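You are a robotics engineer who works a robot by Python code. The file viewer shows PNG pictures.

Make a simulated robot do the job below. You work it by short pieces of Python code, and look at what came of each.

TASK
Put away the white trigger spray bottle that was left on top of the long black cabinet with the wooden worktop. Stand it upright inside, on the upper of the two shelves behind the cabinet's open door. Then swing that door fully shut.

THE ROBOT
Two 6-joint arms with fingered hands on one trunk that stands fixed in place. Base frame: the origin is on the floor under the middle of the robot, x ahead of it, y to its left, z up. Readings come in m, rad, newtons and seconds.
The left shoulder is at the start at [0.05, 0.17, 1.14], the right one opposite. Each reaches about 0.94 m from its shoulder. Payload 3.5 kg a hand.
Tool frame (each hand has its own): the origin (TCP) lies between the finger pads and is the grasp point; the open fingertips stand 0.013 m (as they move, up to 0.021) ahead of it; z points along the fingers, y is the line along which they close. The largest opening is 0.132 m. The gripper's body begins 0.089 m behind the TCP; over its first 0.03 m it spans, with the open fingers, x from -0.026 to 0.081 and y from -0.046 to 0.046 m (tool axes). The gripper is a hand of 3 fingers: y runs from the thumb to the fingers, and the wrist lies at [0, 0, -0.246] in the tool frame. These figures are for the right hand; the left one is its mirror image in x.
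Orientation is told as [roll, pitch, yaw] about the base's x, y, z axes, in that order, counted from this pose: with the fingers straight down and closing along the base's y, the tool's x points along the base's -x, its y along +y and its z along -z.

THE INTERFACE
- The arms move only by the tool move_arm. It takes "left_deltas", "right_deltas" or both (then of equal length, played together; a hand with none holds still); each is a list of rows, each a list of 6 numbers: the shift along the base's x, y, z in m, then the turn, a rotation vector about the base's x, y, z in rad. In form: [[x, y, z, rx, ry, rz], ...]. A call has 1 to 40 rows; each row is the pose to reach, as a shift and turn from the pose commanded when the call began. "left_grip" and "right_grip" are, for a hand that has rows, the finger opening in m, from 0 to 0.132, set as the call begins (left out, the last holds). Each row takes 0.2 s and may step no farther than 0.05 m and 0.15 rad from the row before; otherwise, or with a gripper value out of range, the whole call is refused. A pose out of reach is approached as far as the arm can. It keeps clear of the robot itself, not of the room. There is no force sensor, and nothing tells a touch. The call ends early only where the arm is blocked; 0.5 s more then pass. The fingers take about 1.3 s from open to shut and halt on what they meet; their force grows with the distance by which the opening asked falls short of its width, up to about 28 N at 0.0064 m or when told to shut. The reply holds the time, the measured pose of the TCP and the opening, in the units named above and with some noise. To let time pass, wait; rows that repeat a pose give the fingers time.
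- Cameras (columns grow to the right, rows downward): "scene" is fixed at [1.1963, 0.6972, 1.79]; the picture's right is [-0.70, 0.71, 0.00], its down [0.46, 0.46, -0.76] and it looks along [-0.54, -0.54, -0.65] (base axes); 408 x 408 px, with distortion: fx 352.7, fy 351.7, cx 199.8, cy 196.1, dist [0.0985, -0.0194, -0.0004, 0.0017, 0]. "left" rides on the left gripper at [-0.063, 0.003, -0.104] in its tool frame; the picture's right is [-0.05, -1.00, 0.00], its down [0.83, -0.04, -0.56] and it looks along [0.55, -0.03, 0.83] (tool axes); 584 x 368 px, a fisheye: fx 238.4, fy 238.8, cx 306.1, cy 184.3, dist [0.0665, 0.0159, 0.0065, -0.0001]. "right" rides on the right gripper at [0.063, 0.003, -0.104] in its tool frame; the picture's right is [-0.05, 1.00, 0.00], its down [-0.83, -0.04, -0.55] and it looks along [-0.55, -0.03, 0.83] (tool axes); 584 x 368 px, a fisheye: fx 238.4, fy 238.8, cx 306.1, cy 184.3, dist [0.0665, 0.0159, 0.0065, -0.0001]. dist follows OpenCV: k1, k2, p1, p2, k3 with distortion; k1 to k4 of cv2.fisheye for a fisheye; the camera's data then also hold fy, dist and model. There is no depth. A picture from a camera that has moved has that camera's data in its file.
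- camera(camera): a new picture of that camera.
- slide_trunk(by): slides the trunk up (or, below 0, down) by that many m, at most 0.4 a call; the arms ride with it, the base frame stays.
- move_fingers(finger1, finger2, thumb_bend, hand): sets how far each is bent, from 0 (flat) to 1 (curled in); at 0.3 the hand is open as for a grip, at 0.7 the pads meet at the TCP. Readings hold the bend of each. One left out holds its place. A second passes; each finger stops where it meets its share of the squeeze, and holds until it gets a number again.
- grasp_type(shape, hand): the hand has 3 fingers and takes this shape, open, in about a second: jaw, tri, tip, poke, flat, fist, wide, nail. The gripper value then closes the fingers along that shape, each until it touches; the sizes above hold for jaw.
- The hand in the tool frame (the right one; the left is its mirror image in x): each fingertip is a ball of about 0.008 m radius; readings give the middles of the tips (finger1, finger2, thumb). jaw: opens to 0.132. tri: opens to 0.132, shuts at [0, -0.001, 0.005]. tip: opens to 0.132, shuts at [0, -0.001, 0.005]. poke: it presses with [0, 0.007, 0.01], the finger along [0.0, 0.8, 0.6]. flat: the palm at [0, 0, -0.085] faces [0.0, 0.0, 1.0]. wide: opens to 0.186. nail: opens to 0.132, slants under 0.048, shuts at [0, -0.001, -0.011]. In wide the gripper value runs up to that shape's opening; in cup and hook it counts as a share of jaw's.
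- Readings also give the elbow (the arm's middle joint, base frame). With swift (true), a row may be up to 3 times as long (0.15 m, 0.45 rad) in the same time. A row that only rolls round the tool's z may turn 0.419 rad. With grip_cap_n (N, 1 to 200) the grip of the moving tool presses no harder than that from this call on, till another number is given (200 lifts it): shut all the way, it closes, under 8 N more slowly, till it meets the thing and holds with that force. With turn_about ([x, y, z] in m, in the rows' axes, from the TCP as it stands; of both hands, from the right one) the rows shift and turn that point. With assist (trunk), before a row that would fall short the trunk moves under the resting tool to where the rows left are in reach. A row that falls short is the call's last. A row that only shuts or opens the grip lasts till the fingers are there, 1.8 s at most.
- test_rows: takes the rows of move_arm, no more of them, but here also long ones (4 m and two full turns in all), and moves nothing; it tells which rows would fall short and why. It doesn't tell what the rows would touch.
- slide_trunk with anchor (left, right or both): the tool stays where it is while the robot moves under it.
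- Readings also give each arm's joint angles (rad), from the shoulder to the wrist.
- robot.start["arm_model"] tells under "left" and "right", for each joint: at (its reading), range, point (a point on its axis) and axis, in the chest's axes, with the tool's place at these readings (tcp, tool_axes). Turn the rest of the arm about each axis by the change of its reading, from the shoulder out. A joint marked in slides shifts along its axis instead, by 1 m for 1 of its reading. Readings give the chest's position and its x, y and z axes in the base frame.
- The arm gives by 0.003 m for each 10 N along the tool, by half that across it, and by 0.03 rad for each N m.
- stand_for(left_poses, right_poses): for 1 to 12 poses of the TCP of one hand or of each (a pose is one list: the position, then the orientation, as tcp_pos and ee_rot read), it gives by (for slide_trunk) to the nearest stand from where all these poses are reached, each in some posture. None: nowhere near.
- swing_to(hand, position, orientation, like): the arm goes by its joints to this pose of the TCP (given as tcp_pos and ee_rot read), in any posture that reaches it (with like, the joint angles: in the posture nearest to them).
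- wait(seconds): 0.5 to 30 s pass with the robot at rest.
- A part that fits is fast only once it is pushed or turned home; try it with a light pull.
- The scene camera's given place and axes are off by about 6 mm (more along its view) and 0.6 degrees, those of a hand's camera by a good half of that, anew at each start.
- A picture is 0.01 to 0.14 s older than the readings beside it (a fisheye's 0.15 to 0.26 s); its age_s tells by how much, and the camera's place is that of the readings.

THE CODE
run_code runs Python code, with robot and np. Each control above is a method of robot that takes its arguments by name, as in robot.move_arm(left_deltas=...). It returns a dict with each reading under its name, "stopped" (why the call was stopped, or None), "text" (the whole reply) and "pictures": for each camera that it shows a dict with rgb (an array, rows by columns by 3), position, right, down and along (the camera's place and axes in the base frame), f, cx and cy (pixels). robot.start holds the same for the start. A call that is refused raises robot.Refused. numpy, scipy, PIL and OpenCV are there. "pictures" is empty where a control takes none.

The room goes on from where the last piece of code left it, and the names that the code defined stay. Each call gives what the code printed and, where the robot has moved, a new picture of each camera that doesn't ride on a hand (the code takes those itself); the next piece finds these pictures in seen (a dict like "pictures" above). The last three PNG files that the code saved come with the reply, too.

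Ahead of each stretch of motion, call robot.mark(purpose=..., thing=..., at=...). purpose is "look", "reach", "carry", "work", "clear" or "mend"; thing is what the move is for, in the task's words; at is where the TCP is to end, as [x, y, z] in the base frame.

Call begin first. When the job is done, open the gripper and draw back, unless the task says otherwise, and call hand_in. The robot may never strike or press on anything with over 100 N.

Request:
begin()

```text
The code runs in /workdir/runs/start0.
t: 0.0
left_tcp_pos: [0.6834, 0.1701, 1.0861]
left_ee_rot: [0.0, 0.001, 0.0]
left_opening: 0.1319
left_shape: jaw
left_bend: [0.3, 0.3, 0.3]
left_fingertips: [[-0.0122, 0.0743, 0.0046], [0.0128, 0.0737, 0.0052], [-0.0003, -0.0751, 0.0045]]
left_joint angles: [0.0, 1.869, 0.0, 0.241, 0.0, -1.869, 1.571]
left_elbow: [0.5836, 0.1707, 1.3057]
right_tcp_pos: [0.6626, -0.0135, 1.0783]
right_ee_rot: [0.0, 0.002, -0.001]
right_opening: 0.1319
right_shape: jaw
right_bend: [0.3, 0.3, 0.3]
right_fingertips: [[0.0116, 0.0736, 0.0049], [-0.0123, 0.0743, 0.0049], [0.0005, -0.0748, 0.0042]]
right_joint angles: [-0.25, 1.859, 0.0, 0.239, 0.0, -1.859, -1.321]
right_elbow: [0.5703, -0.0374, 1.2993]
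trunk travel left (down, up): [-0.625, 0.085]
chest position: [0.0013, 0.0008, 1.1389]
chest axes: [[1.0, 0.0, -0.0012], [0.0, 1.0, -0.0002], [0.0012, 0.0002, 1.0]]
at 0 s; pictures: scene
```

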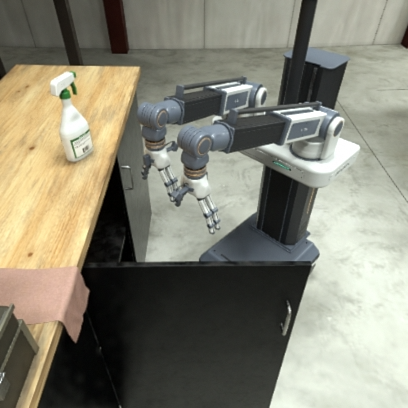

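```python
from PIL import Image
import cv2, json
print(robot.start.keys())
print(robot.start['arm_model'])
sc = robot.start['pictures']['scene']
print({k:v for k,v in sc.items() if k!='rgb'})
Image.fromarray(sc['rgb']).resize((1224,1224),Image.BICUBIC).save('scene0.png')
L = robot.camera(camera='left'); R = robot.camera(camera='right')
for n,p in (('left',L),('right',R)):
    pic = p['pictures'][n]
    print({k:v for k,v in pic.items() if k!='rgb'})
    Image.fromarray(pic['rgb']).resize((1168,736),Image.BICUBIC).save(n+'0.png')
```

```text
dict_keys(['stopped', 'text', 't', 'left_tcp_pos', 'left_ee_rot', 'left_opening', 'left_shape', 'left_bend', 'left_fingertips', 'left_joint angles', 'left_elbow', 'right_tcp_pos', 'right_ee_rot', 'right_opening', 'right_shape', 'right_bend', 'right_fingertips', 'right_joint angles', 'right_elbow', 'trunk travel left (down, up)', 'chest position', 'chest axes', 'pictures', 'arm_model'])
{'left': {'at': [-0.00017, 1.87012, 0.0, 0.24138, -0.00017, -1.86925, 1.5708], 'range': [[-1.8675, 1.8675], [0.66323, 2.40855], [0.0, 0.0], [0.0, 0.27925], [-2.86234, 2.86234], [-2.00713, 2.00713], [-3.00197, 3.00197]], 'point': [[0.0488, 0.1698, -0.1292], [0.0486, 0.1698, 0.0008], [0.3352, 0.1697, 0.0896], [0.5849, 0.1697, 0.167], [0.5849, 0.1697, 0.167], [0.6804, 0.1696, 0.1966], [0.6805, 0.1697, 0.1316]], 'axis': [[-0.0012, -0.0002, 1.0], [-0.0001, -1.0, -0.0002], [0.0, 0.0, 0.0], [0.9552, -0.0002, 0.296], [-0.9552, 0.0002, -0.296], [-0.0001, -1.0, -0.0004], [-0.0021, -0.0004, 1.0]], 'slides': [False, False, False, True, False, False, False], 'tcp': [0.6809, 0.1698, -0.0497], 'tool_axes': [[-1.0, 0.0, -0.0021], [0.0, 1.0, 0.0004], [0.0021, 0.0004, -1.0]]}, 'right': {'at': [-0.25011, 1.85843, 0.0, 0.23876, -0.00017, -1.85808, -1.32069], 'range': [[-1.8675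, 1.8675], [0.66323, 2.40855], [0.0, 0.0], [0.0, 0.27925], [-2.86234, 2.86234], [-2.00713, 2.00713], [-3.00197, 3.00197]], 'point': [[0.0488, -0.1702, -0.1292], [0.0486, -0.1702, 0.0008], [0.3273, -0.099, 0.0862], [0.5676, -0.0376, 0.16], [0.5676, -0.0376, 0.16], [0.6605, -0.0139, 0.1884], [0.6606, -0.0139, 0.1234]], 'axis': [[0.0012, 0.0002, -1.0], [0.2475, -0.9689, 0.0001], [0.0, 0.0, 0.0], [0.9287, 0.2373, 0.2849], [0.9287, 0.2373, 0.2849], [0.2475, -0.9689, 0.0002], [0.0015, 0.0002, -1.0]], 'slides': [False, False, False, True, False, False, False], 'tcp': [0.6608, -0.0139, -0.0579], 'tool_axes': [[-1.0, 0.0, -0.0015], [0.0, 1.0, 0.0002], [0.0015, 0.0002, -1.0]]}}
{'position': array([1.1963, 0.6972, 1.79  ]), 'right': array([-0.7029,  0.7112,  0.    ]), 'down': array([ 0.4608,  0.4555, -0.7617]), 'along': array([-0.5418, -0.5354, -0.6479]), 'f': 352.7, 'cx': 199.8, 'cy': 196.1, 'fy': 351.7, 'dist': array([ 0.0985, -0.0194, -0.0004,  0.0017,  0.    ]), 'model': 'radial', 'age_s': 0.077}
{'position': array([0.7471, 0.174 , 1.1919]), 'right': array([ 5.160e-02, -9.987e-01,  3.000e-04]), 'down': array([-0.831 , -0.0428,  0.5545]), 'along': array([-0.5538, -0.0289, -0.8322]), 'f': 238.4, 'cx': 306.1, 'cy': 184.3, 'fy': 238.8, 'dist': array([ 0.0665,  0.0159,  0.0065, -0.0001]), 'model': 'fisheye', 'age_s': 0.215}
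{'position': array([ 0.5996, -0.0104,  1.1831]), 'right': array([5.140e-02, 9.986e-01, 3.000e-04]), 'down': array([ 0.831 , -0.0429,  0.5546]), 'along': array([ 0.5538, -0.0281, -0.8321]), 'f': 238.4, 'cx': 306.1, 'cy': 184.3, 'fy': 238.8, 'dist': array([ 0.0665,  0.0159,  0.0065, -0.0001]), 'model': 'fisheye', 'age_s': 0.214}
at 0 s; pictures: scene0.png, left0.png, right0.png
```

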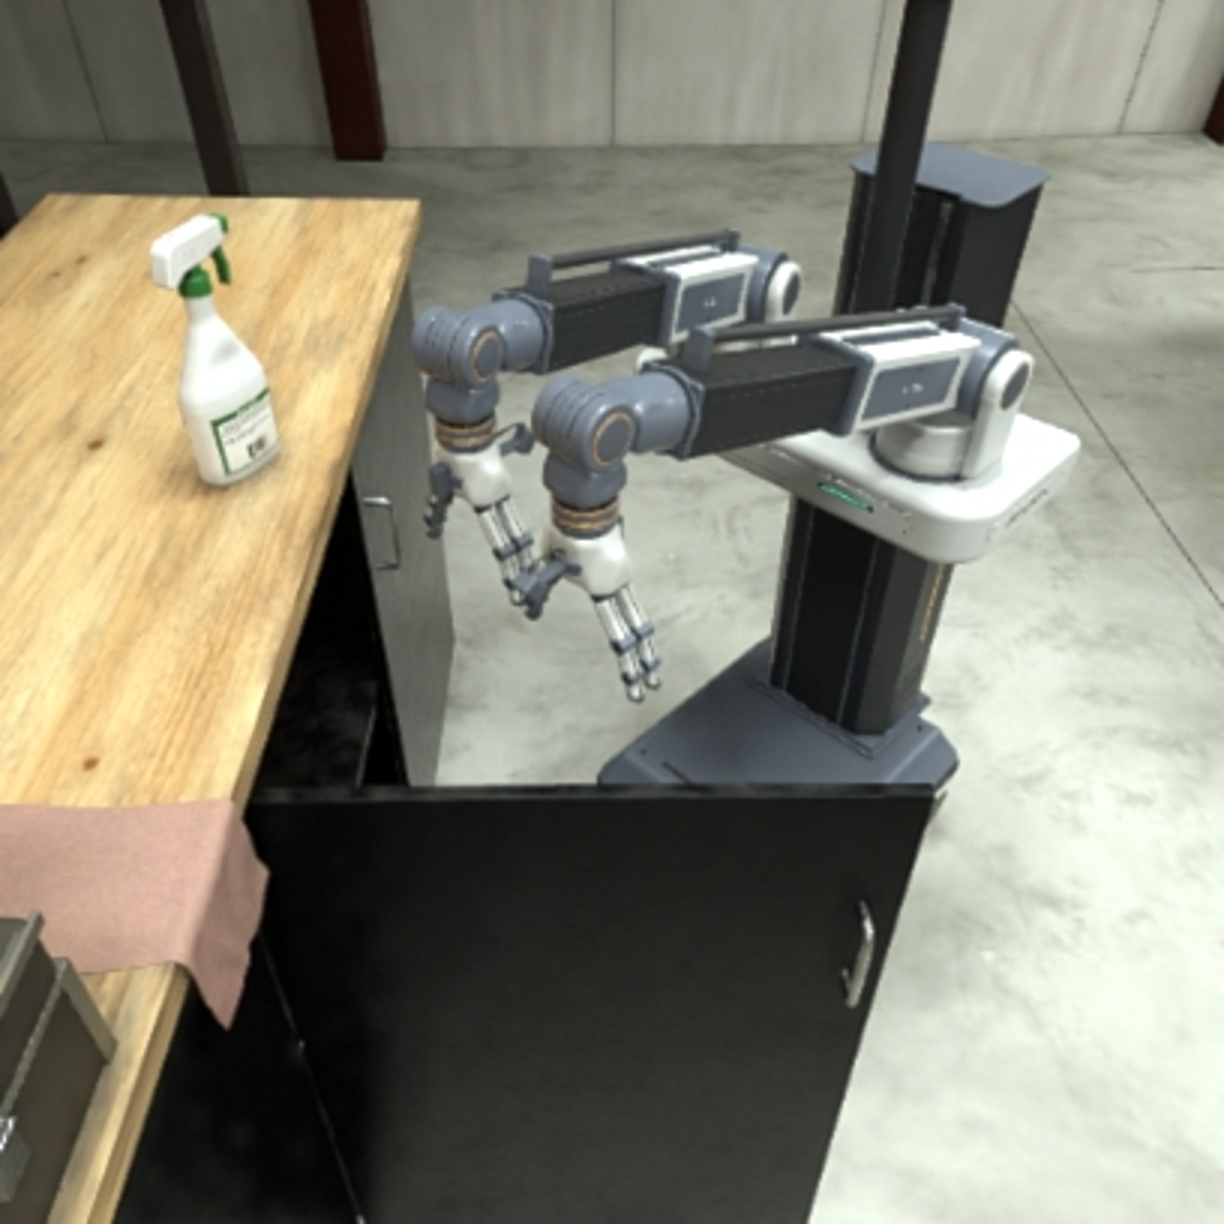

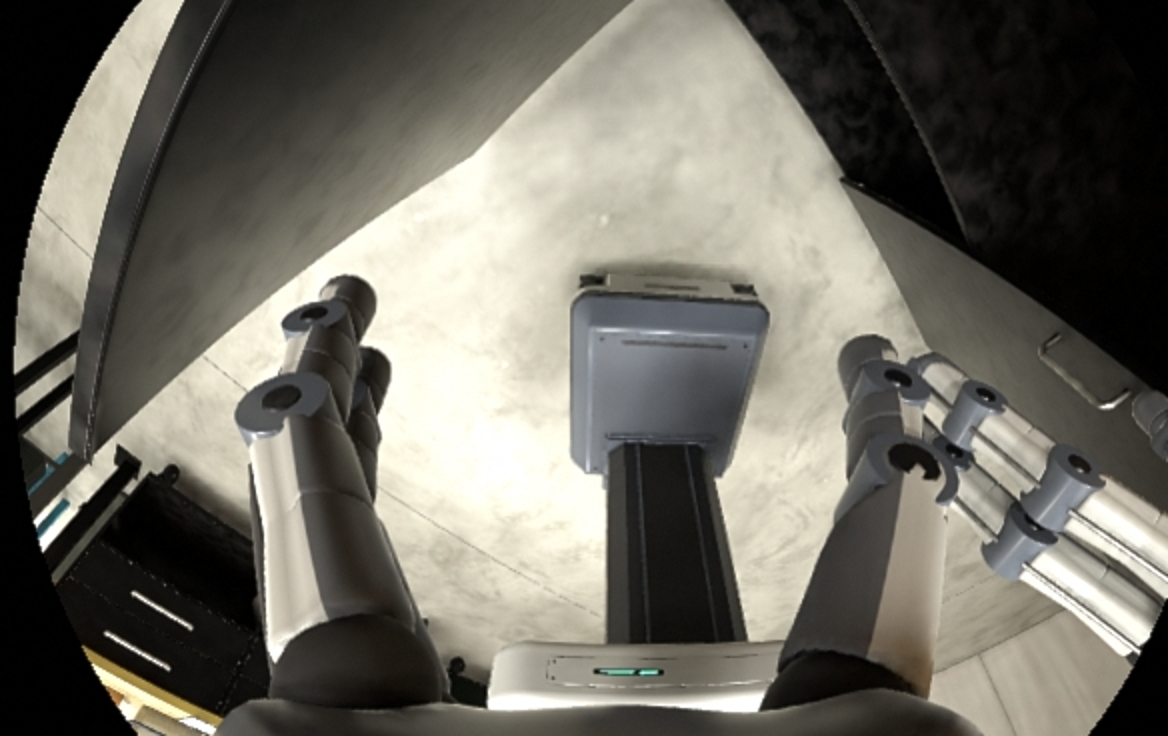

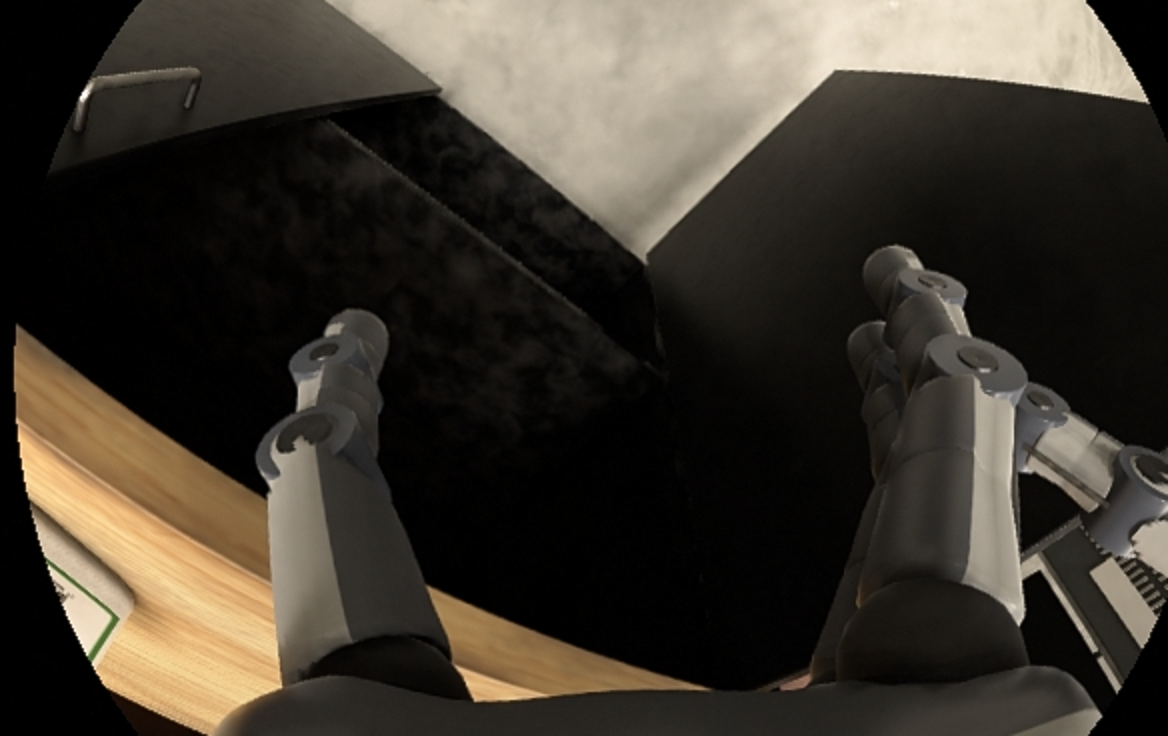

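```python
import numpy as np
from scipy.spatial.transform import Rotation as Rot
from scipy.optimize import least_squares
np.set_printoptions(precision=4,suppress=True)
P0={'scene':sc,'left':L['pictures']['left'],'right':R['pictures']['right']}
def Kmat(p): return np.array([[p['f'],0,p['cx']],[0,p['fy'],p['cy']],[0,0,1.]])
def ray(p,u,v):
    if p['model']=='fisheye':
        xd=(u-p['cx'])/p['f']; yd=(v-p['cy'])/p['fy']; td=np.hypot(xd,yd); k=p['dist']; t=td
        for _ in range(30):
            f=t*(1+k[0]*t**2+k[1]*t**4+k[2]*t**6+k[3]*t**8)-td
            df=1+3*k[0]*t**2+5*k[1]*t**4+7*k[2]*t**6+9*k[3]*t**8
            t-=f/df
        c=np.array([np.sin(t)*xd/max(td,1e-9),np.sin(t)*yd/max(td,1e-9),np.cos(t)])
    else:
        q=cv2.undistortPoints(np.array([[[u,v]]],float),Kmat(p),np.array(p['dist'],float))[0,0]
        c=np.array([q[0],q[1],1.])
    d=c[0]*np.array(p['right'])+c[1]*np.array(p['down'])+c[2]*np.array(p['along'])
    return np.array(p['position'],float), d/np.linalg.norm(d)
def proj(p,X):
    X=np.atleast_2d(np.array(X,float))-np.array(p['position'])
    x=X@np.array(p['right']); y=X@np.array(p['down']); z=X@np.array(p['along']); k=p['dist']
    if p['model']=='fisheye':
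        r=np.hypot(x,y); t=np.arctan2(r,z); td=t*(1+k[0]*t**2+k[1]*t**4+k[2]*t**6+k[3]*t**8)
        a=td*x/np.maximum(r,1e-9); b=td*y/np.maximum(r,1e-9)
    else:
        a0=x/z;b0=y/z;r2=a0*a0+b0*b0; f=1+k[0]*r2+k[1]*r2**2+k[4]*r2**3
        a=a0*f+2*k[2]*a0*b0+k[3]*(r2+2*a0*a0); b=b0*f+k[2]*(r2+2*b0*b0)+2*k[3]*a0*b0
    return np.stack([p['cx']+p['f']*a,p['cy']+p['fy']*b],1)
def onz(p,u,v,z):
    o,d=ray(p,u,v); return o+d*(z-o[2])/d[2]
def tri(*obs):
    A=np.zeros((3,3));b=np.zeros(3);rs=[ray(*o) for o in obs]
    for o,d in rs:
        M=np.eye(3)-np.outer(d,d);A+=M;b+=M@o
    X=np.linalg.solve(A,b)
    return X,[round(float(np.linalg.norm(np.cross(X-o,d))),4) for o,d in rs]
def un(x,s): return (x+0.5)/s-0.5
def gam(rgb,g=0.45): return (255*(rgb/255.)**g).astype(np.uint8)
def save(p,name,s=2,g=1,box=None):
    im=Image.fromarray(gam(p['rgb'],g))
    if box: im=im.crop(box)
    im.resize((im.width*s,im.height*s),Image.BICUBIC).save(name)
save(P0['scene'],'a.png',3,0.45); save(P0['left'],'b.png',2,0.45); save(P0['right'],'c.png',2,0.4)
```

```text
at 0 s; pictures: a.png, b.png, c.png
```

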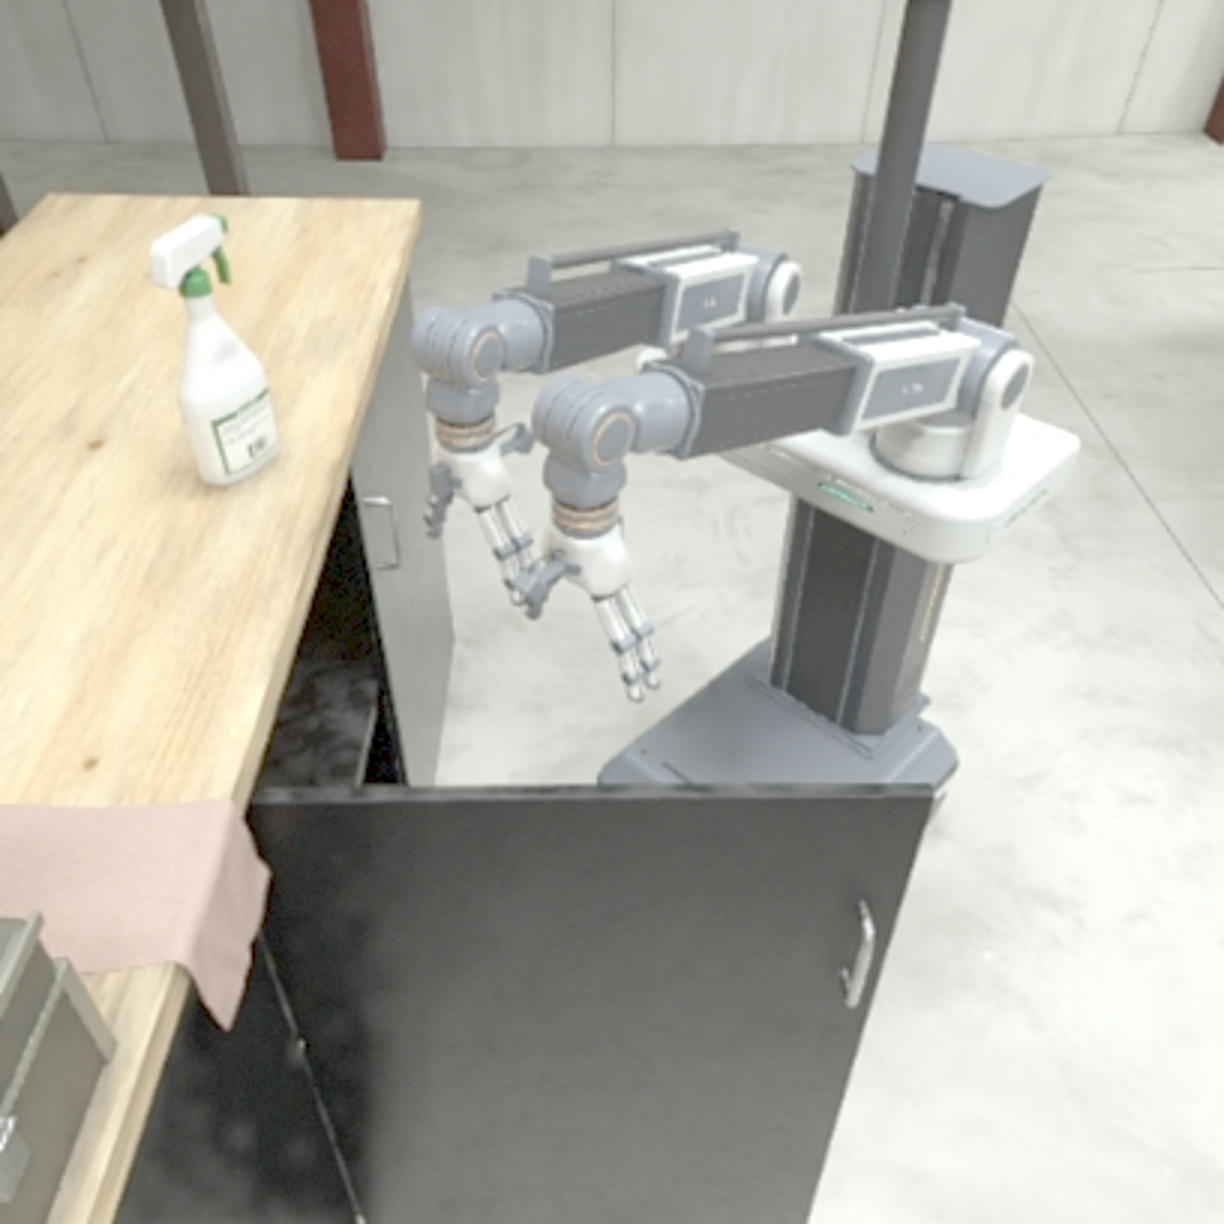

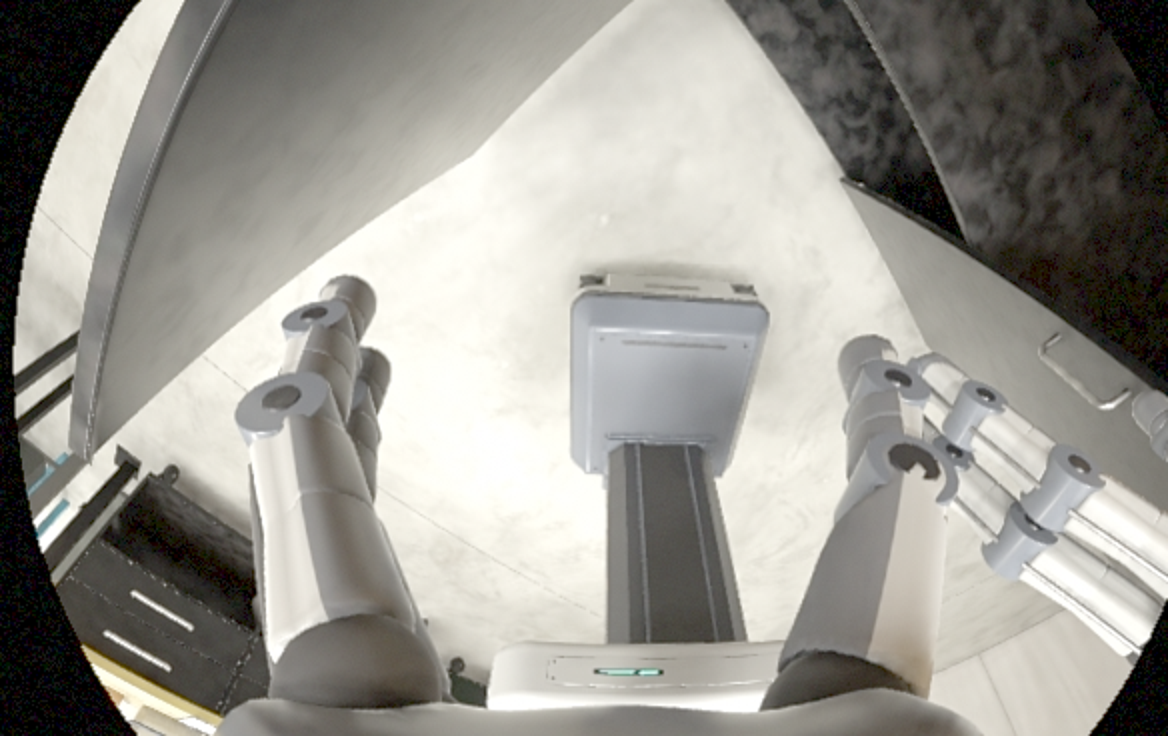

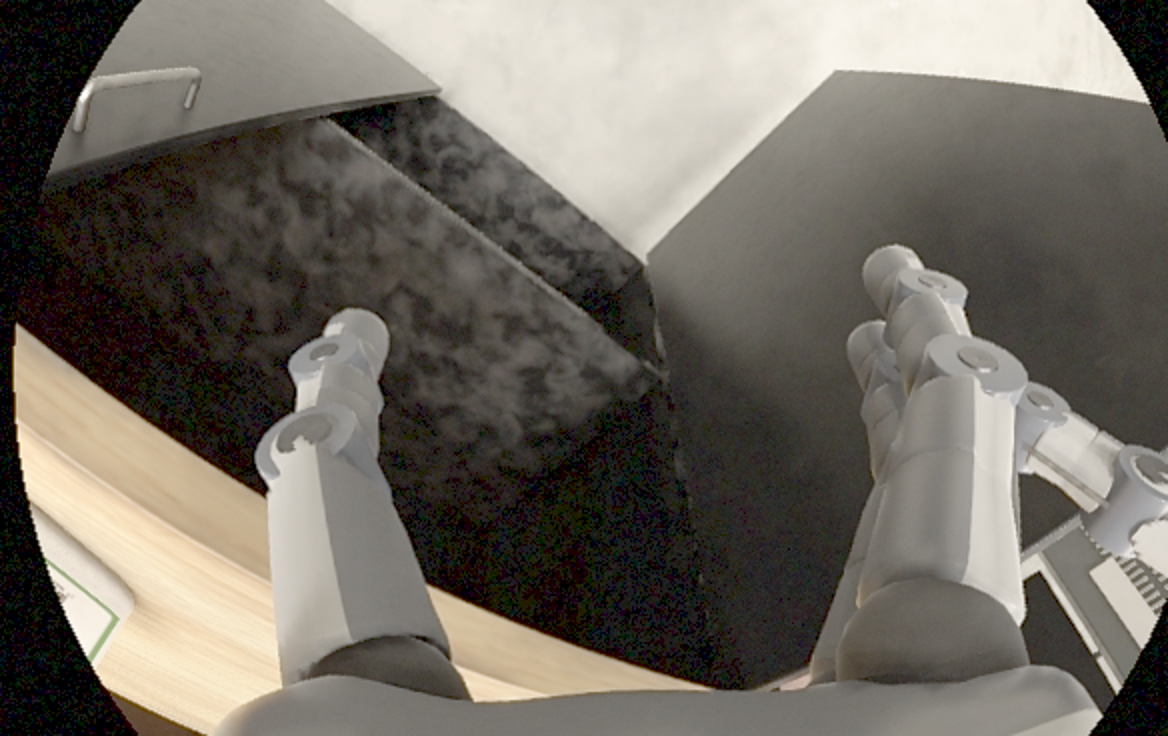

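```python
def S(u,v): return (P0['scene'],un(u,3),un(v,3))
def Lf(u,v): return (P0['left'],un(u,2),un(v,2))
def Rt(u,v): return (P0['right'],un(u,2),un(v,2))
print('handle top',tri(S(364,500),Rt(78,130),Lf(1128,392)))
print('handle bot',tri(S(377,568),Rt(188,106),Lf(1057,337)))
print('closed door bot corner',tri(Rt(440,92),Lf(843,180)))
print('open door bot free',tri(Rt(836,70),Lf(472,156)))
print('open door top free',tri(S(935,787),Lf(90,461)))
def plane(*obs):
    rs=[ray(*o) for o in obs]; D=np.array([d for o,d in rs]); n=np.linalg.svd(D)[2][-1]
    return n,n@rs[0][0],D@n
for z in (0.95,1.0,1.02,1.05):
    print(z,[onz(*S(*q),z)[:2] for q in [(418,202),(350,425),(232,800)]],[onz(*Rt(*q),z)[:2] for q in [(22,420),(150,520),(265,580),(475,670)]])
for z in (0.4,0.5,0.55,0.6):
    print('shelf',z,[onz(*S(*q),z)[:2] for q in [(376,710),(358,785)]],[onz(*Rt(*q),z)[:2] for q in [(328,121),(500,250),(655,372)]],[onz(*Lf(*q),z)[:2] for q in [(848,0),(920,130),(968,243)]])
```

```text
handle top (array([ 0.5503, -0.4155,  0.8964]), [0.0049, 0.0035, 0.0036])
handle bot (array([ 0.5504, -0.4108,  0.7754]), [0.0038, 0.0022, 0.0039])
closed door bot corner (array([ 0.5841, -0.3857,  0.0912]), [0.0001, 0.0001])
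open door bot free (array([0.5683, 0.4999, 0.0445]), [0.003, 0.003])
open door top free (array([0.5716, 0.4848, 1.0577]), [0.0021, 0.0021])
0.95 [array([-0.1317, -1.1546]), array([ 0.4868, -0.5277]), array([ 0.9759, -0.0292])] [array([ 0.7877, -0.6586]), array([ 0.9309, -0.5473]), array([ 1.0213, -0.4274]), array([ 1.2119, -0.2201])]
1.0 [array([-0.0527, -1.0443]), array([ 0.5291, -0.4548]), array([0.989, 0.014])] [array([ 0.7473, -0.5196]), array([ 0.8598, -0.4321]), array([ 0.9309, -0.3379]), array([ 1.0806, -0.1751])]
1.02 [array([-0.021 , -1.0003]), array([ 0.5459, -0.4256]), array([0.9943, 0.0313])] [array([ 0.7312, -0.464 ]), array([ 0.8314, -0.386 ]), array([ 0.8947, -0.3021]), array([ 1.0281, -0.1571])]
1.05 [array([ 0.0264, -0.9341]), array([ 0.5713, -0.3819]), array([1.0021, 0.0573])] [array([ 0.707 , -0.3805]), array([ 0.7887, -0.3169]), array([ 0.8404, -0.2485]), array([ 0.9492, -0.1301])]
shelf 0.4 [array([ 0.5513, -0.5018]), array([ 0.6725, -0.3845])] [array([ 0.6004, -0.4857]), array([ 0.8625, -0.2198]), array([1.132 , 0.0467])] [array([ 0.9188, -0.1797]), array([ 0.7401, -0.356 ]), array([ 0.5538, -0.5374])]
shelf 0.5 [array([ 0.5977, -0.4156]), array([ 0.7102, -0.3067])] [array([ 0.6003, -0.425 ]), array([ 0.8289, -0.1931]), array([1.064 , 0.0394])] [array([ 0.8971, -0.1351]), array([ 0.741 , -0.2891]), array([ 0.5782, -0.4476])]
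shelf 0.55 [array([ 0.6209, -0.3724]), array([ 0.7291, -0.2678])] [array([ 0.6002, -0.3946]), array([ 0.8121, -0.1797]), array([1.03  , 0.0358])] [array([ 0.8862, -0.1127]), array([ 0.7414, -0.2556]), array([ 0.5904, -0.4027])]
shelf 0.6 [array([ 0.6441, -0.3293]), array([ 0.7479, -0.2289])] [array([ 0.6002, -0.3643]), array([ 0.7954, -0.1663]), array([0.996 , 0.0321])] [array([ 0.8754, -0.0904]), array([ 0.7419, -0.2222]), array([ 0.6026, -0.3577])]
at 0 s; pictures: none, as the robot has not moved
```

```python
def avg(cam,n=8):
    ps=[robot.camera(camera=cam)['pictures'][cam] for _ in range(n)]
    p=dict(ps[-1]); p['rgb']=np.mean([q['rgb'].astype(float) for q in ps],0)
    for k in ('position','right','down','along'): p[k]=np.mean([q[k] for q in ps],0)
    return p
A0={c:avg(c,6) for c in ('scene','left','right')}
save(A0['scene'],'a.png',10,1.3,(35,60,115,175))
save(A0['right'],'b.png',8,1,(0,220,130,368))
save(A0['right'],'c.png',2,0.35)
print(robot.camera(camera='scene')['text'])
```

```text
taken
at 0 s; pictures: a.png, b.png, c.png
```

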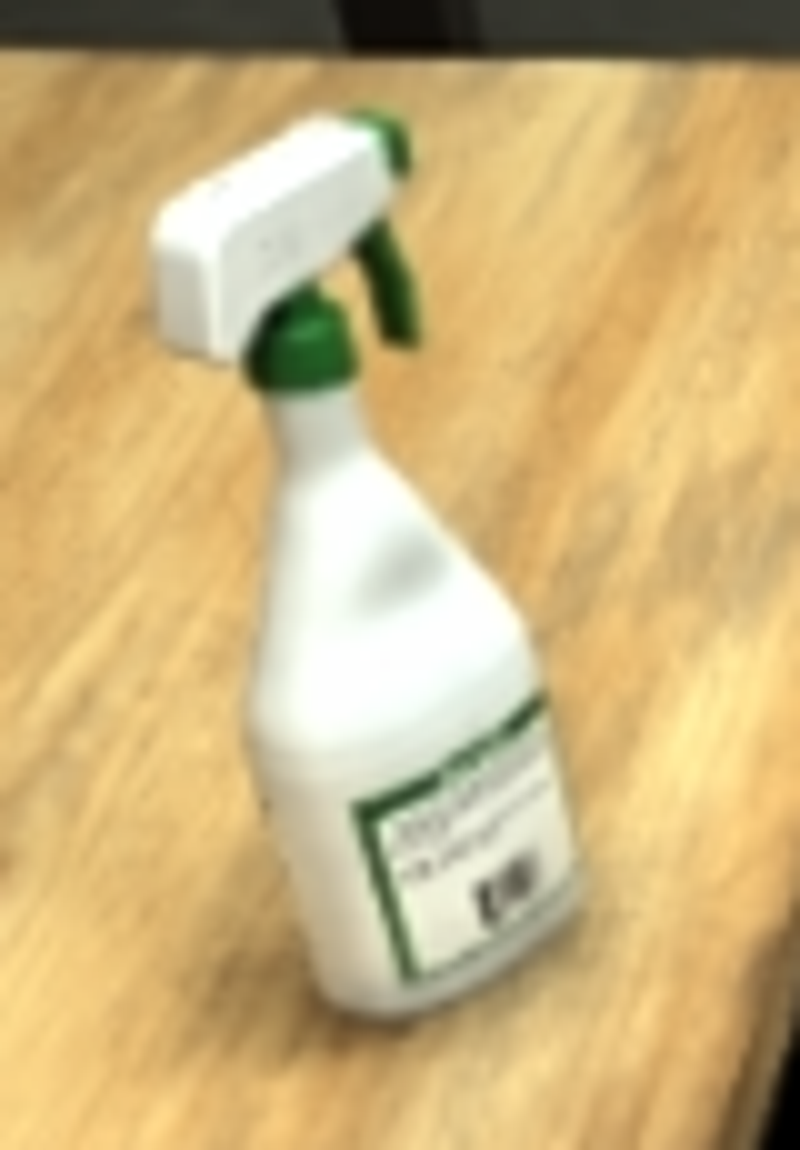

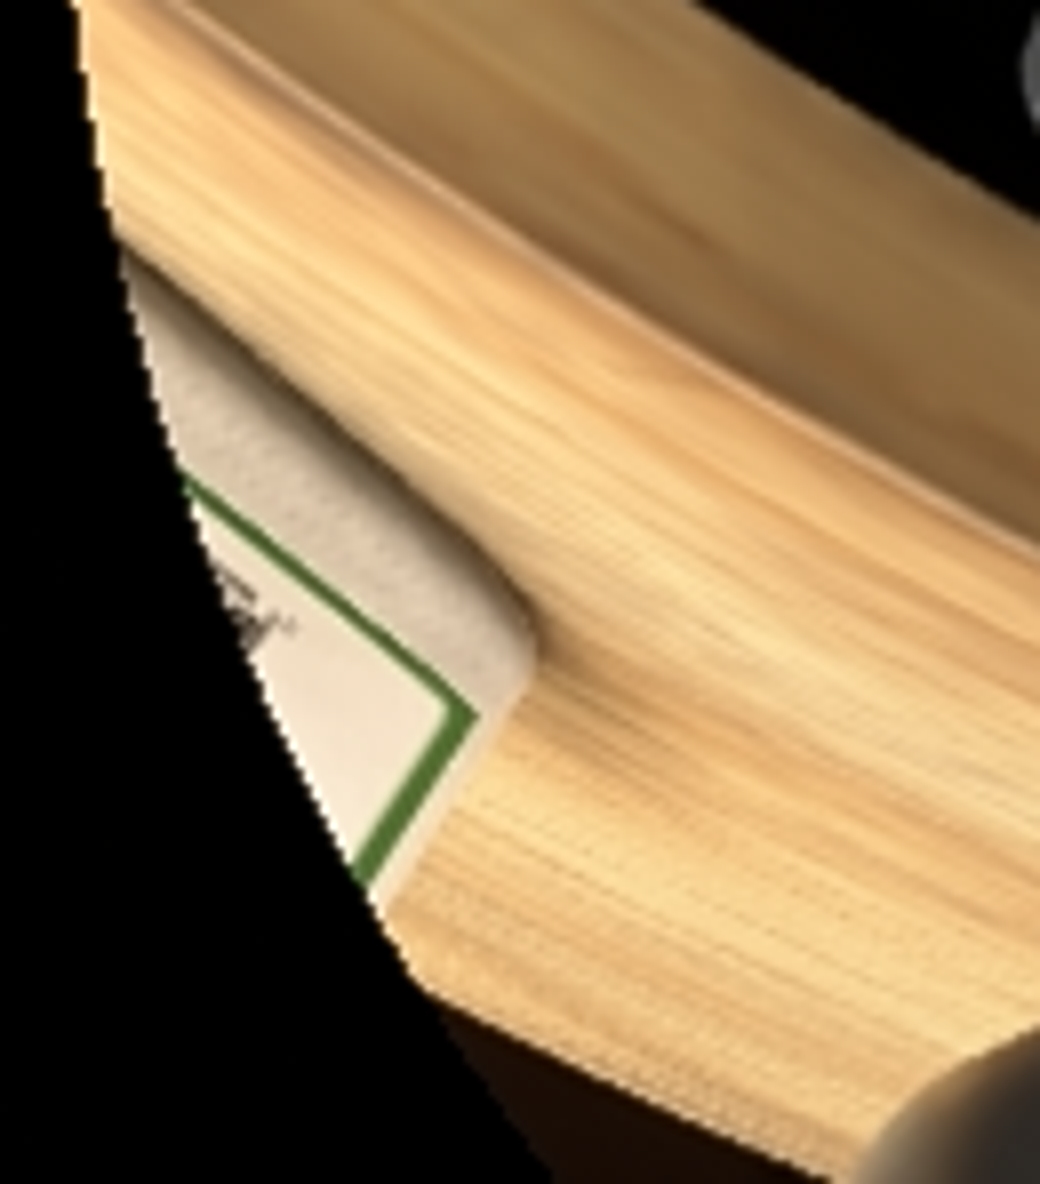

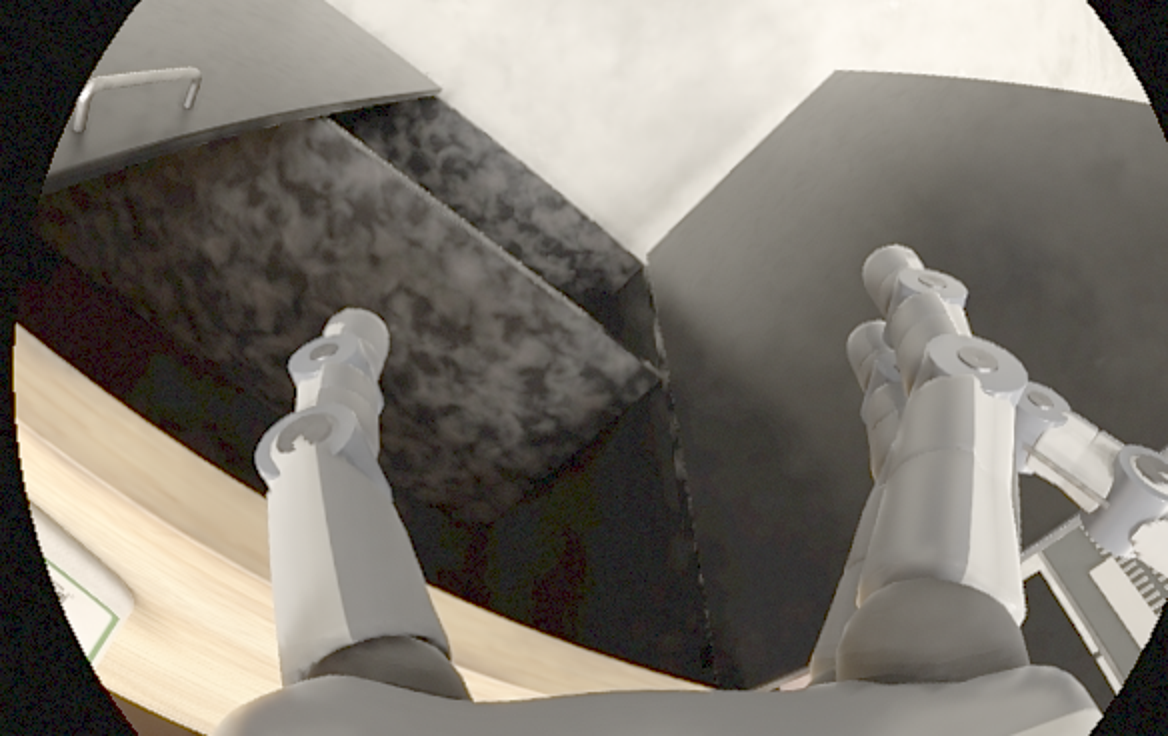

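```python
def Sb(u,v): return (A0['scene'],35+un(u,10),60+un(v,10))
def Rb(u,v): return (A0['right'],un(u,8),220+un(v,8))
X,e=tri(Sb(405,985),Rb(480,713)); print('label BL',X,e)
zl=X[2]
print('label bottom, right cam',onz(*Rb(185,472),zl),onz(*Rb(330,590),zl),onz(*Rb(480,713),zl))
print('label bottom, scene',onz(*Sb(405,985),zl),onz(*Sb(572,878),zl))
def onplane(obs,n,c):
    o,d=ray(*obs); n=np.array(n,float); return o+d*(c-n@o)/(n@d)
for z in (1.09,1.095,1.1):
    print(z,'base',[onz(*Sb(*q),z)[:2] for q in [(325,1000),(380,1022),(480,985),(580,915)]],[onz(*Rb(*q),z)[:2] for q in [(125,250),(300,400),(470,550),(540,630)]])
    print('  edge',[onz(*S(*q),z)[:2] for q in [(418,202),(350,425),(232,800)]],[onz(*Rb(*q),z)[:2] for q in [(180,0),(600,300),(1035,550)]])
for yy in (-0.28,-0.29,-0.30):
    print(yy,[ (n,onplane(Sb(*q),[0,1,0],yy)) for n,q in [('headtop back',(185,210)),('headtop front',(345,122)),('nozzle',(395,140)),('trig tip',(405,345)),('collar',(302,350)),('neck',(318,430)),('sh L',(248,710)),('sh R',(530,630))]])
print('shelf back',onz(*Rt(490,525),0.55),onz(*Rt(50,245),0.55),onz(*Rt(660,385),0.55))
```

```text
label BL [ 0.7893 -0.2858  1.1183] [0.0027, 0.0027]
label bottom, right cam [ 0.7353 -0.2845  1.1183] [ 0.7571 -0.2783  1.1183] [ 0.7837 -0.2752  1.1183]
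label bottom, scene [ 0.7871 -0.2903  1.1183] [ 0.7122 -0.3088  1.1183]
1.09 base [array([ 0.7937, -0.3427]), array([ 0.7875, -0.318 ]), array([ 0.7517, -0.3141]), array([ 0.7031, -0.3282])] [array([ 0.733, -0.339]), array([ 0.7624, -0.3265]), array([ 0.7965, -0.3197]), array([ 0.8192, -0.3253])]
  edge [array([ 0.0896, -0.8459]), array([ 0.6051, -0.3235]), array([1.0126, 0.0918])] [array([ 0.6855, -0.2615]), array([ 0.7279, -0.2213]), array([ 0.7663, -0.1798])]
1.095 base [array([ 0.7966, -0.3353]), array([ 0.7904, -0.3107]), array([ 0.7549, -0.3069]), array([ 0.7067, -0.3209])] [array([ 0.7259, -0.3214]), array([ 0.7537, -0.3096]), array([ 0.7859, -0.3031]), array([ 0.8074, -0.3084])]
  edge [array([ 0.0975, -0.8349]), array([ 0.6093, -0.3163]), array([1.014 , 0.0962])] [array([ 0.6809, -0.248 ]), array([ 0.721, -0.21 ]), array([ 0.7573, -0.1707])]
1.1 base [array([ 0.7995, -0.3279]), array([ 0.7933, -0.3035]), array([ 0.7581, -0.2997]), array([ 0.7102, -0.3136])] [array([ 0.7187, -0.3037]), array([ 0.7449, -0.2926]), array([ 0.7753, -0.2865]), array([ 0.7956, -0.2915])]
  edge [array([ 0.1054, -0.8239]), array([ 0.6135, -0.309 ]), array([1.0153, 0.1005])] [array([ 0.6763, -0.2346]), array([ 0.7141, -0.1987]), array([ 0.7484, -0.1616])]
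-0.28 [('headtop back', array([ 0.79  , -0.28  ,  1.3838])), ('headtop front', array([ 0.738 , -0.28  ,  1.3948])), ('nozzle', array([ 0.7247, -0.28  ,  1.3862])), ('trig tip', array([ 0.7372, -0.28  ,  1.3286])), ('collar', array([ 0.7683, -0.28  ,  1.3365])), ('neck', array([ 0.7701, -0.28  ,  1.3124])), ('sh L', array([ 0.8145, -0.28  ,  1.2367])), ('sh R', array([ 0.72 , -0.28 ,  1.228]))]
-0.29 [('headtop back', array([ 0.7858, -0.29  ,  1.3796])), ('headtop front', array([ 0.7333, -0.29  ,  1.3907])), ('nozzle', array([ 0.7198, -0.29  ,  1.3821])), ('trig tip', array([ 0.7325, -0.29  ,  1.3238])), ('collar', array([ 0.7639, -0.29  ,  1.3319])), ('neck', array([ 0.7657, -0.29  ,  1.3075])), ('sh L', array([ 0.8106, -0.29  ,  1.231 ])), ('sh R', array([ 0.7151, -0.29  ,  1.2223]))]
-0.3 [('headtop back', array([ 0.7817, -0.3   ,  1.3755])), ('headtop front', array([ 0.7287, -0.3   ,  1.3867])), ('nozzle', array([ 0.715 , -0.3   ,  1.3779])), ('trig tip', array([ 0.7278, -0.3   ,  1.3191])), ('collar', array([ 0.7595, -0.3   ,  1.3273])), ('neck', array([ 0.7614, -0.3   ,  1.3027])), ('sh L', array([ 0.8067, -0.3   ,  1.2253])), ('sh R', array([ 0.7102, -0.3   ,  1.2165]))]
shelf back [ 1.4118 -0.318   0.55  ] [ 0.67   -1.1263  0.55  ] [1.0561 0.0439 0.55  ]
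at 0 s; pictures: none, as the robot has not moved
```

```python
from scipy.interpolate import CubicSpline, PchipInterpolator
from scipy.spatial.transform import Slerp, RotationSpline
R0=np.diag([-1.,1,-1])
def rpy2R(e): return Rot.from_euler('xyz',e).as_matrix()@R0
def R2rpy(Rm): return Rot.from_matrix(Rm@R0.T).as_euler('xyz')
def HP(head,down,roll=0):  # heading, pitch below horizontal (deg), roll about tool z
    return Rot.from_euler('z',head,degrees=True).as_matrix()@Rot.from_euler('y',-(90-down),degrees=True).as_matrix()@R0@Rot.from_euler('z',roll,degrees=True).as_matrix()
st=robot.start
cmd={h:(np.array(st[h+'_tcp_pos'],float),rpy2R(st[h+'_ee_rot'])) for h in ('left','right')}
trunk=0.0
U=np.array([1,1,0])/2**.5; W=np.array([1,-1,0])/2**.5; Z=np.array([0,0,1.])
def uw(p): p=np.array(p); return np.stack([p@U,p@W,p[...,2]],-1)
def xy(u,w,z): return u*U+w*W+z*Z
def shoulder(h,tr=None): return np.array([0.05,0.17 if h=='left' else -0.17,1.14+(trunk if tr is None else tr)])
def arm(h,p,Rm,tr=None):
    wr=p-0.246*Rm[:,2]; a=wr-shoulder(h,tr); Ln=np.linalg.norm(a); a=a/Ln
    return dict(L=Ln,yaw=np.degrees(np.arctan2(a[1],a[0])),pit=np.degrees(np.arcsin(a[2])),bend=np.degrees(np.arccos(a@Rm[:,2])),wr=wr)
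def timed(fn,vmax=0.04,wmax=0.12,ramp=3,n=None,ramp_out=None):
    ss=np.linspace(0,1,400); ps=[fn(s) for s in ss]
    d=[max(np.linalg.norm(ps[i+1][0]-ps[i][0])/vmax,Rot.from_matrix(ps[i+1][1]@ps[i][1].T).magnitude()/wmax) for i in range(399)]
    c=np.r_[0,np.cumsum(d)]+np.arange(400)*1e-9; ro=ramp if ramp_out is None else ramp_out
    if n is None: n=int(np.ceil(c[-1]+(ramp+ro)/2))
    t=(np.arange(n*20)+.5)/20; v=np.minimum(1,np.minimum(t/ramp,(n-t)/ro)); q=np.cumsum(v)[19::20]; q=q/q[-1]*c[-1]
    return [fn(float(np.interp(x,c,ss))) for x in q]
def bez(P,s):
    P=[np.array(p,float) for p in P]
    while len(P)>1: P=[(1-s)*a+s*b for a,b in zip(P[:-1],P[1:])]
    return P[0]
def slerp(Ra,Rb,s): return Rot.from_rotvec(Rot.from_matrix(Rb@Ra.T).as_rotvec()*s).as_matrix()@Ra
def sm(s,a=0,b=1): x=np.clip((s-a)/(b-a),0,1); return x*x*(3-2*x)
def rows(h,poses):
    p0,Ra=cmd[h]; return [[float(x) for x in np.r_[p-p0,Rot.from_matrix(Rm@Ra.T).as_rotvec()]] for p,Rm in poses]
def show(r,hs=('left','right')):
    print('t',r['t'],'stopped',r['stopped'],'chest',r['chest position'])
    for h in hs:
        print(h,'tcp',np.array(r[h+'_tcp_pos']),'err',np.array(r[h+'_tcp_pos'])-cmd[h][0],'roterr',Rot.from_matrix(rpy2R(r[h+'_ee_rot'])@cmd[h][1].T).as_rotvec(),'open',r[h+'_opening'],'q',r[h+'_joint angles'])
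def go(left=None,right=None,**kw):
    a={}
    if left: a['left_deltas']=rows('left',left)
    if right: a['right_deltas']=rows('right',right)
    r=robot.move_arm(**a,**kw)
    if left: cmd['left']=left[-1]
    if right: cmd['right']=right[-1]
    if r['stopped']: print('STOPPED',r['text'])
    show(r,[h for h,x in (('left',left),('right',right)) if x]); return r
# clearance model: spheres on the robot, boxes in cabinet axes (u along the front, w inward)
def spheres(h,p,Rm,op=0.132,tr=None):
    m=1 if h=='right' else -1; t=op/2+0.008; out=[]
    for x,y,z,r in [(0.012,t,0.005,.009),(-0.012,t,0.005,.009),(0,-t,0.004,.009),(0.014,t/2+.028,-0.04,.016),(-0.014,t/2+.028,-0.04,.016),(0,-t/2-.028,-0.04,.016),(0,.025,-0.1,.03),(0,-.025,-0.1,.03),(0.063,0,-0.104,.025),(0.035,0,-0.125,.025),(0,0,-0.14,.042),(0,0,-0.19,.045),(0,0,-0.246,.065)]:
        out.append((p+Rm@np.array([m*x,y,z]),r))
    wr=p-0.246*Rm[:,2]; s=shoulder(h,tr)
    for f in np.linspace(0.1,0.9,12): out.append((s+(wr-s)*f,0.06))
    return out
BOX={'worktop':([-0.53,0.655,1.055],[2.5,1.3,1.097]),'shutdoor':([-0.5,0.685,0.05],[0.145,0.71,1.06]),'handle':([0.085,0.645,0.765],[0.11,0.69,0.905]),
     'shelf':([-0.5,0.70,0.53],[0.76,1.23,0.55]),'side':([0.735,0.70,0.05],[2.5,1.3,1.06]),'opendoor':([0.745,0.055,0.045],[0.775,0.70,1.06]),'ohandle':([0.77,0.095,0.765],[0.815,0.125,0.905])}
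def clear(sp,skip=()):
    c=uw(np.array([s[0] for s in sp])); r=np.array([s[1] for s in sp]); o={}
    for k,(a,b) in BOX.items():
        if k in skip: continue
        o[k]=float((np.linalg.norm(np.maximum(0,np.maximum(np.array(a)-c,c-np.array(b))),axis=1)-r).min())
    return o
def report(h,poses,op=0.132,tr=None,extra=None,skip=()):
    for i,(p,Rm) in enumerate(poses):
        a=arm(h,p,Rm,tr); sp=spheres(h,p,Rm,op,tr)+(extra(p,Rm) if extra else []); c=clear(sp,skip); k=min(c,key=c.get)
        print(i,p.round(3),'L %.3f yaw %.0f pit %.0f bend %.0f'%(a['L'],a['yaw'],a['pit'],a['bend']),k,'%.3f'%c[k])
G=np.array([0.752,-0.320,1.19]); Rg=HP(12,28); pre=G-0.145*Rg[:,2]
p0,Ra=cmd['right']
f1=lambda s:(bez([p0,p0+[-0.02,-0.05,0.13],pre+[-0.03,0.08,0.01],pre],s),slerp(Ra,Rg,s))
path1=timed(f1,0.042,0.12); report('right',path1)
print(robot.test_rows(right_deltas=rows('right',path1))['text'])
```

```text
0 [ 0.662 -0.016  1.084] L 0.655 yaw 14 pit 17 bend 106 worktop 0.114
1 [ 0.659 -0.024  1.101] L 0.644 yaw 14 pit 19 bend 105 worktop 0.110
2 [ 0.653 -0.042  1.127] L 0.626 yaw 12 pit 22 bend 103 worktop 0.104
3 [ 0.646 -0.067  1.155] L 0.603 yaw 10 pit 25 bend 101 worktop 0.100
4 [ 0.64  -0.096  1.179] L 0.581 yaw 7 pit 28 bend 99 worktop 0.101
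5 [ 0.633 -0.127  1.199] L 0.560 yaw 3 pit 30 bend 96 worktop 0.105
6 [ 0.627 -0.161  1.217] L 0.541 yaw -1 pit 32 bend 93 worktop 0.112
7 [ 0.622 -0.196  1.232] L 0.525 yaw -6 pit 34 bend 90 worktop 0.121
8 [ 0.619 -0.232  1.244] L 0.510 yaw -12 pit 35 bend 86 worktop 0.133
9 [ 0.617 -0.269  1.253] L 0.499 yaw -18 pit 34 bend 82 worktop 0.142
10 [ 0.618 -0.304  1.258] L 0.491 yaw -24 pit 33 bend 77 worktop 0.148
11 [ 0.622 -0.329  1.259] L 0.488 yaw -29 pit 31 bend 74 worktop 0.146
12 [ 0.625 -0.343  1.259] L 0.487 yaw -31 pit 29 bend 71 worktop 0.136
13 [ 0.627 -0.347  1.258] L 0.486 yaw -31 pit 29 bend 70 worktop 0.133
every row is in reach
right fingertips at the last pose, as now bent (base frame): [[0.61, -0.275, 1.247], [0.621, -0.272, 1.269], [0.645, -0.419, 1.259]]
at 0 s; pictures: scene
```

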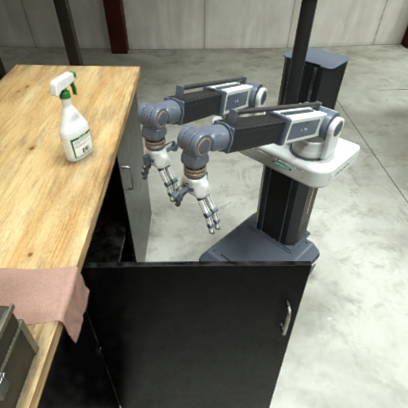

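```python
robot.mark(purpose='reach',thing='white trigger spray bottle',at=[float(x) for x in G])
r=go(right=path1)
A1={c:avg(c,4) for c in ('scene','right')}
print({k:v for k,v in A1['right'].items() if k!='rgb'})
save(A1['right'],'a.png',2,1); save(A1['scene'],'b.png',3,1)
```

```text
t 3.9 stopped None chest [0.001, 0.0003, 1.1389]
right tcp [ 0.627  -0.3471  1.261 ] err [ 0.0002 -0.0005  0.0029] roterr [-0.0004  0.0021  0.0006] open 0.1319 q [0.548, 2.082, 0.0, 0.068, 0.696, -1.236, -2.258]
{'position': array([ 0.5069, -0.3686,  1.2545]), 'right': array([-0.1827,  0.9821,  0.0459]), 'down': array([-0.0864, -0.0626,  0.9943]), 'along': array([0.9794, 0.1777, 0.0963]), 'f': 238.4, 'cx': 306.1, 'cy': 184.3, 'fy': 238.8, 'dist': array([ 0.0665,  0.0159,  0.0065, -0.0001]), 'model': 'fisheye', 'age_s': 0.21}
at 4 s; pictures: scene, a.png, b.png
```

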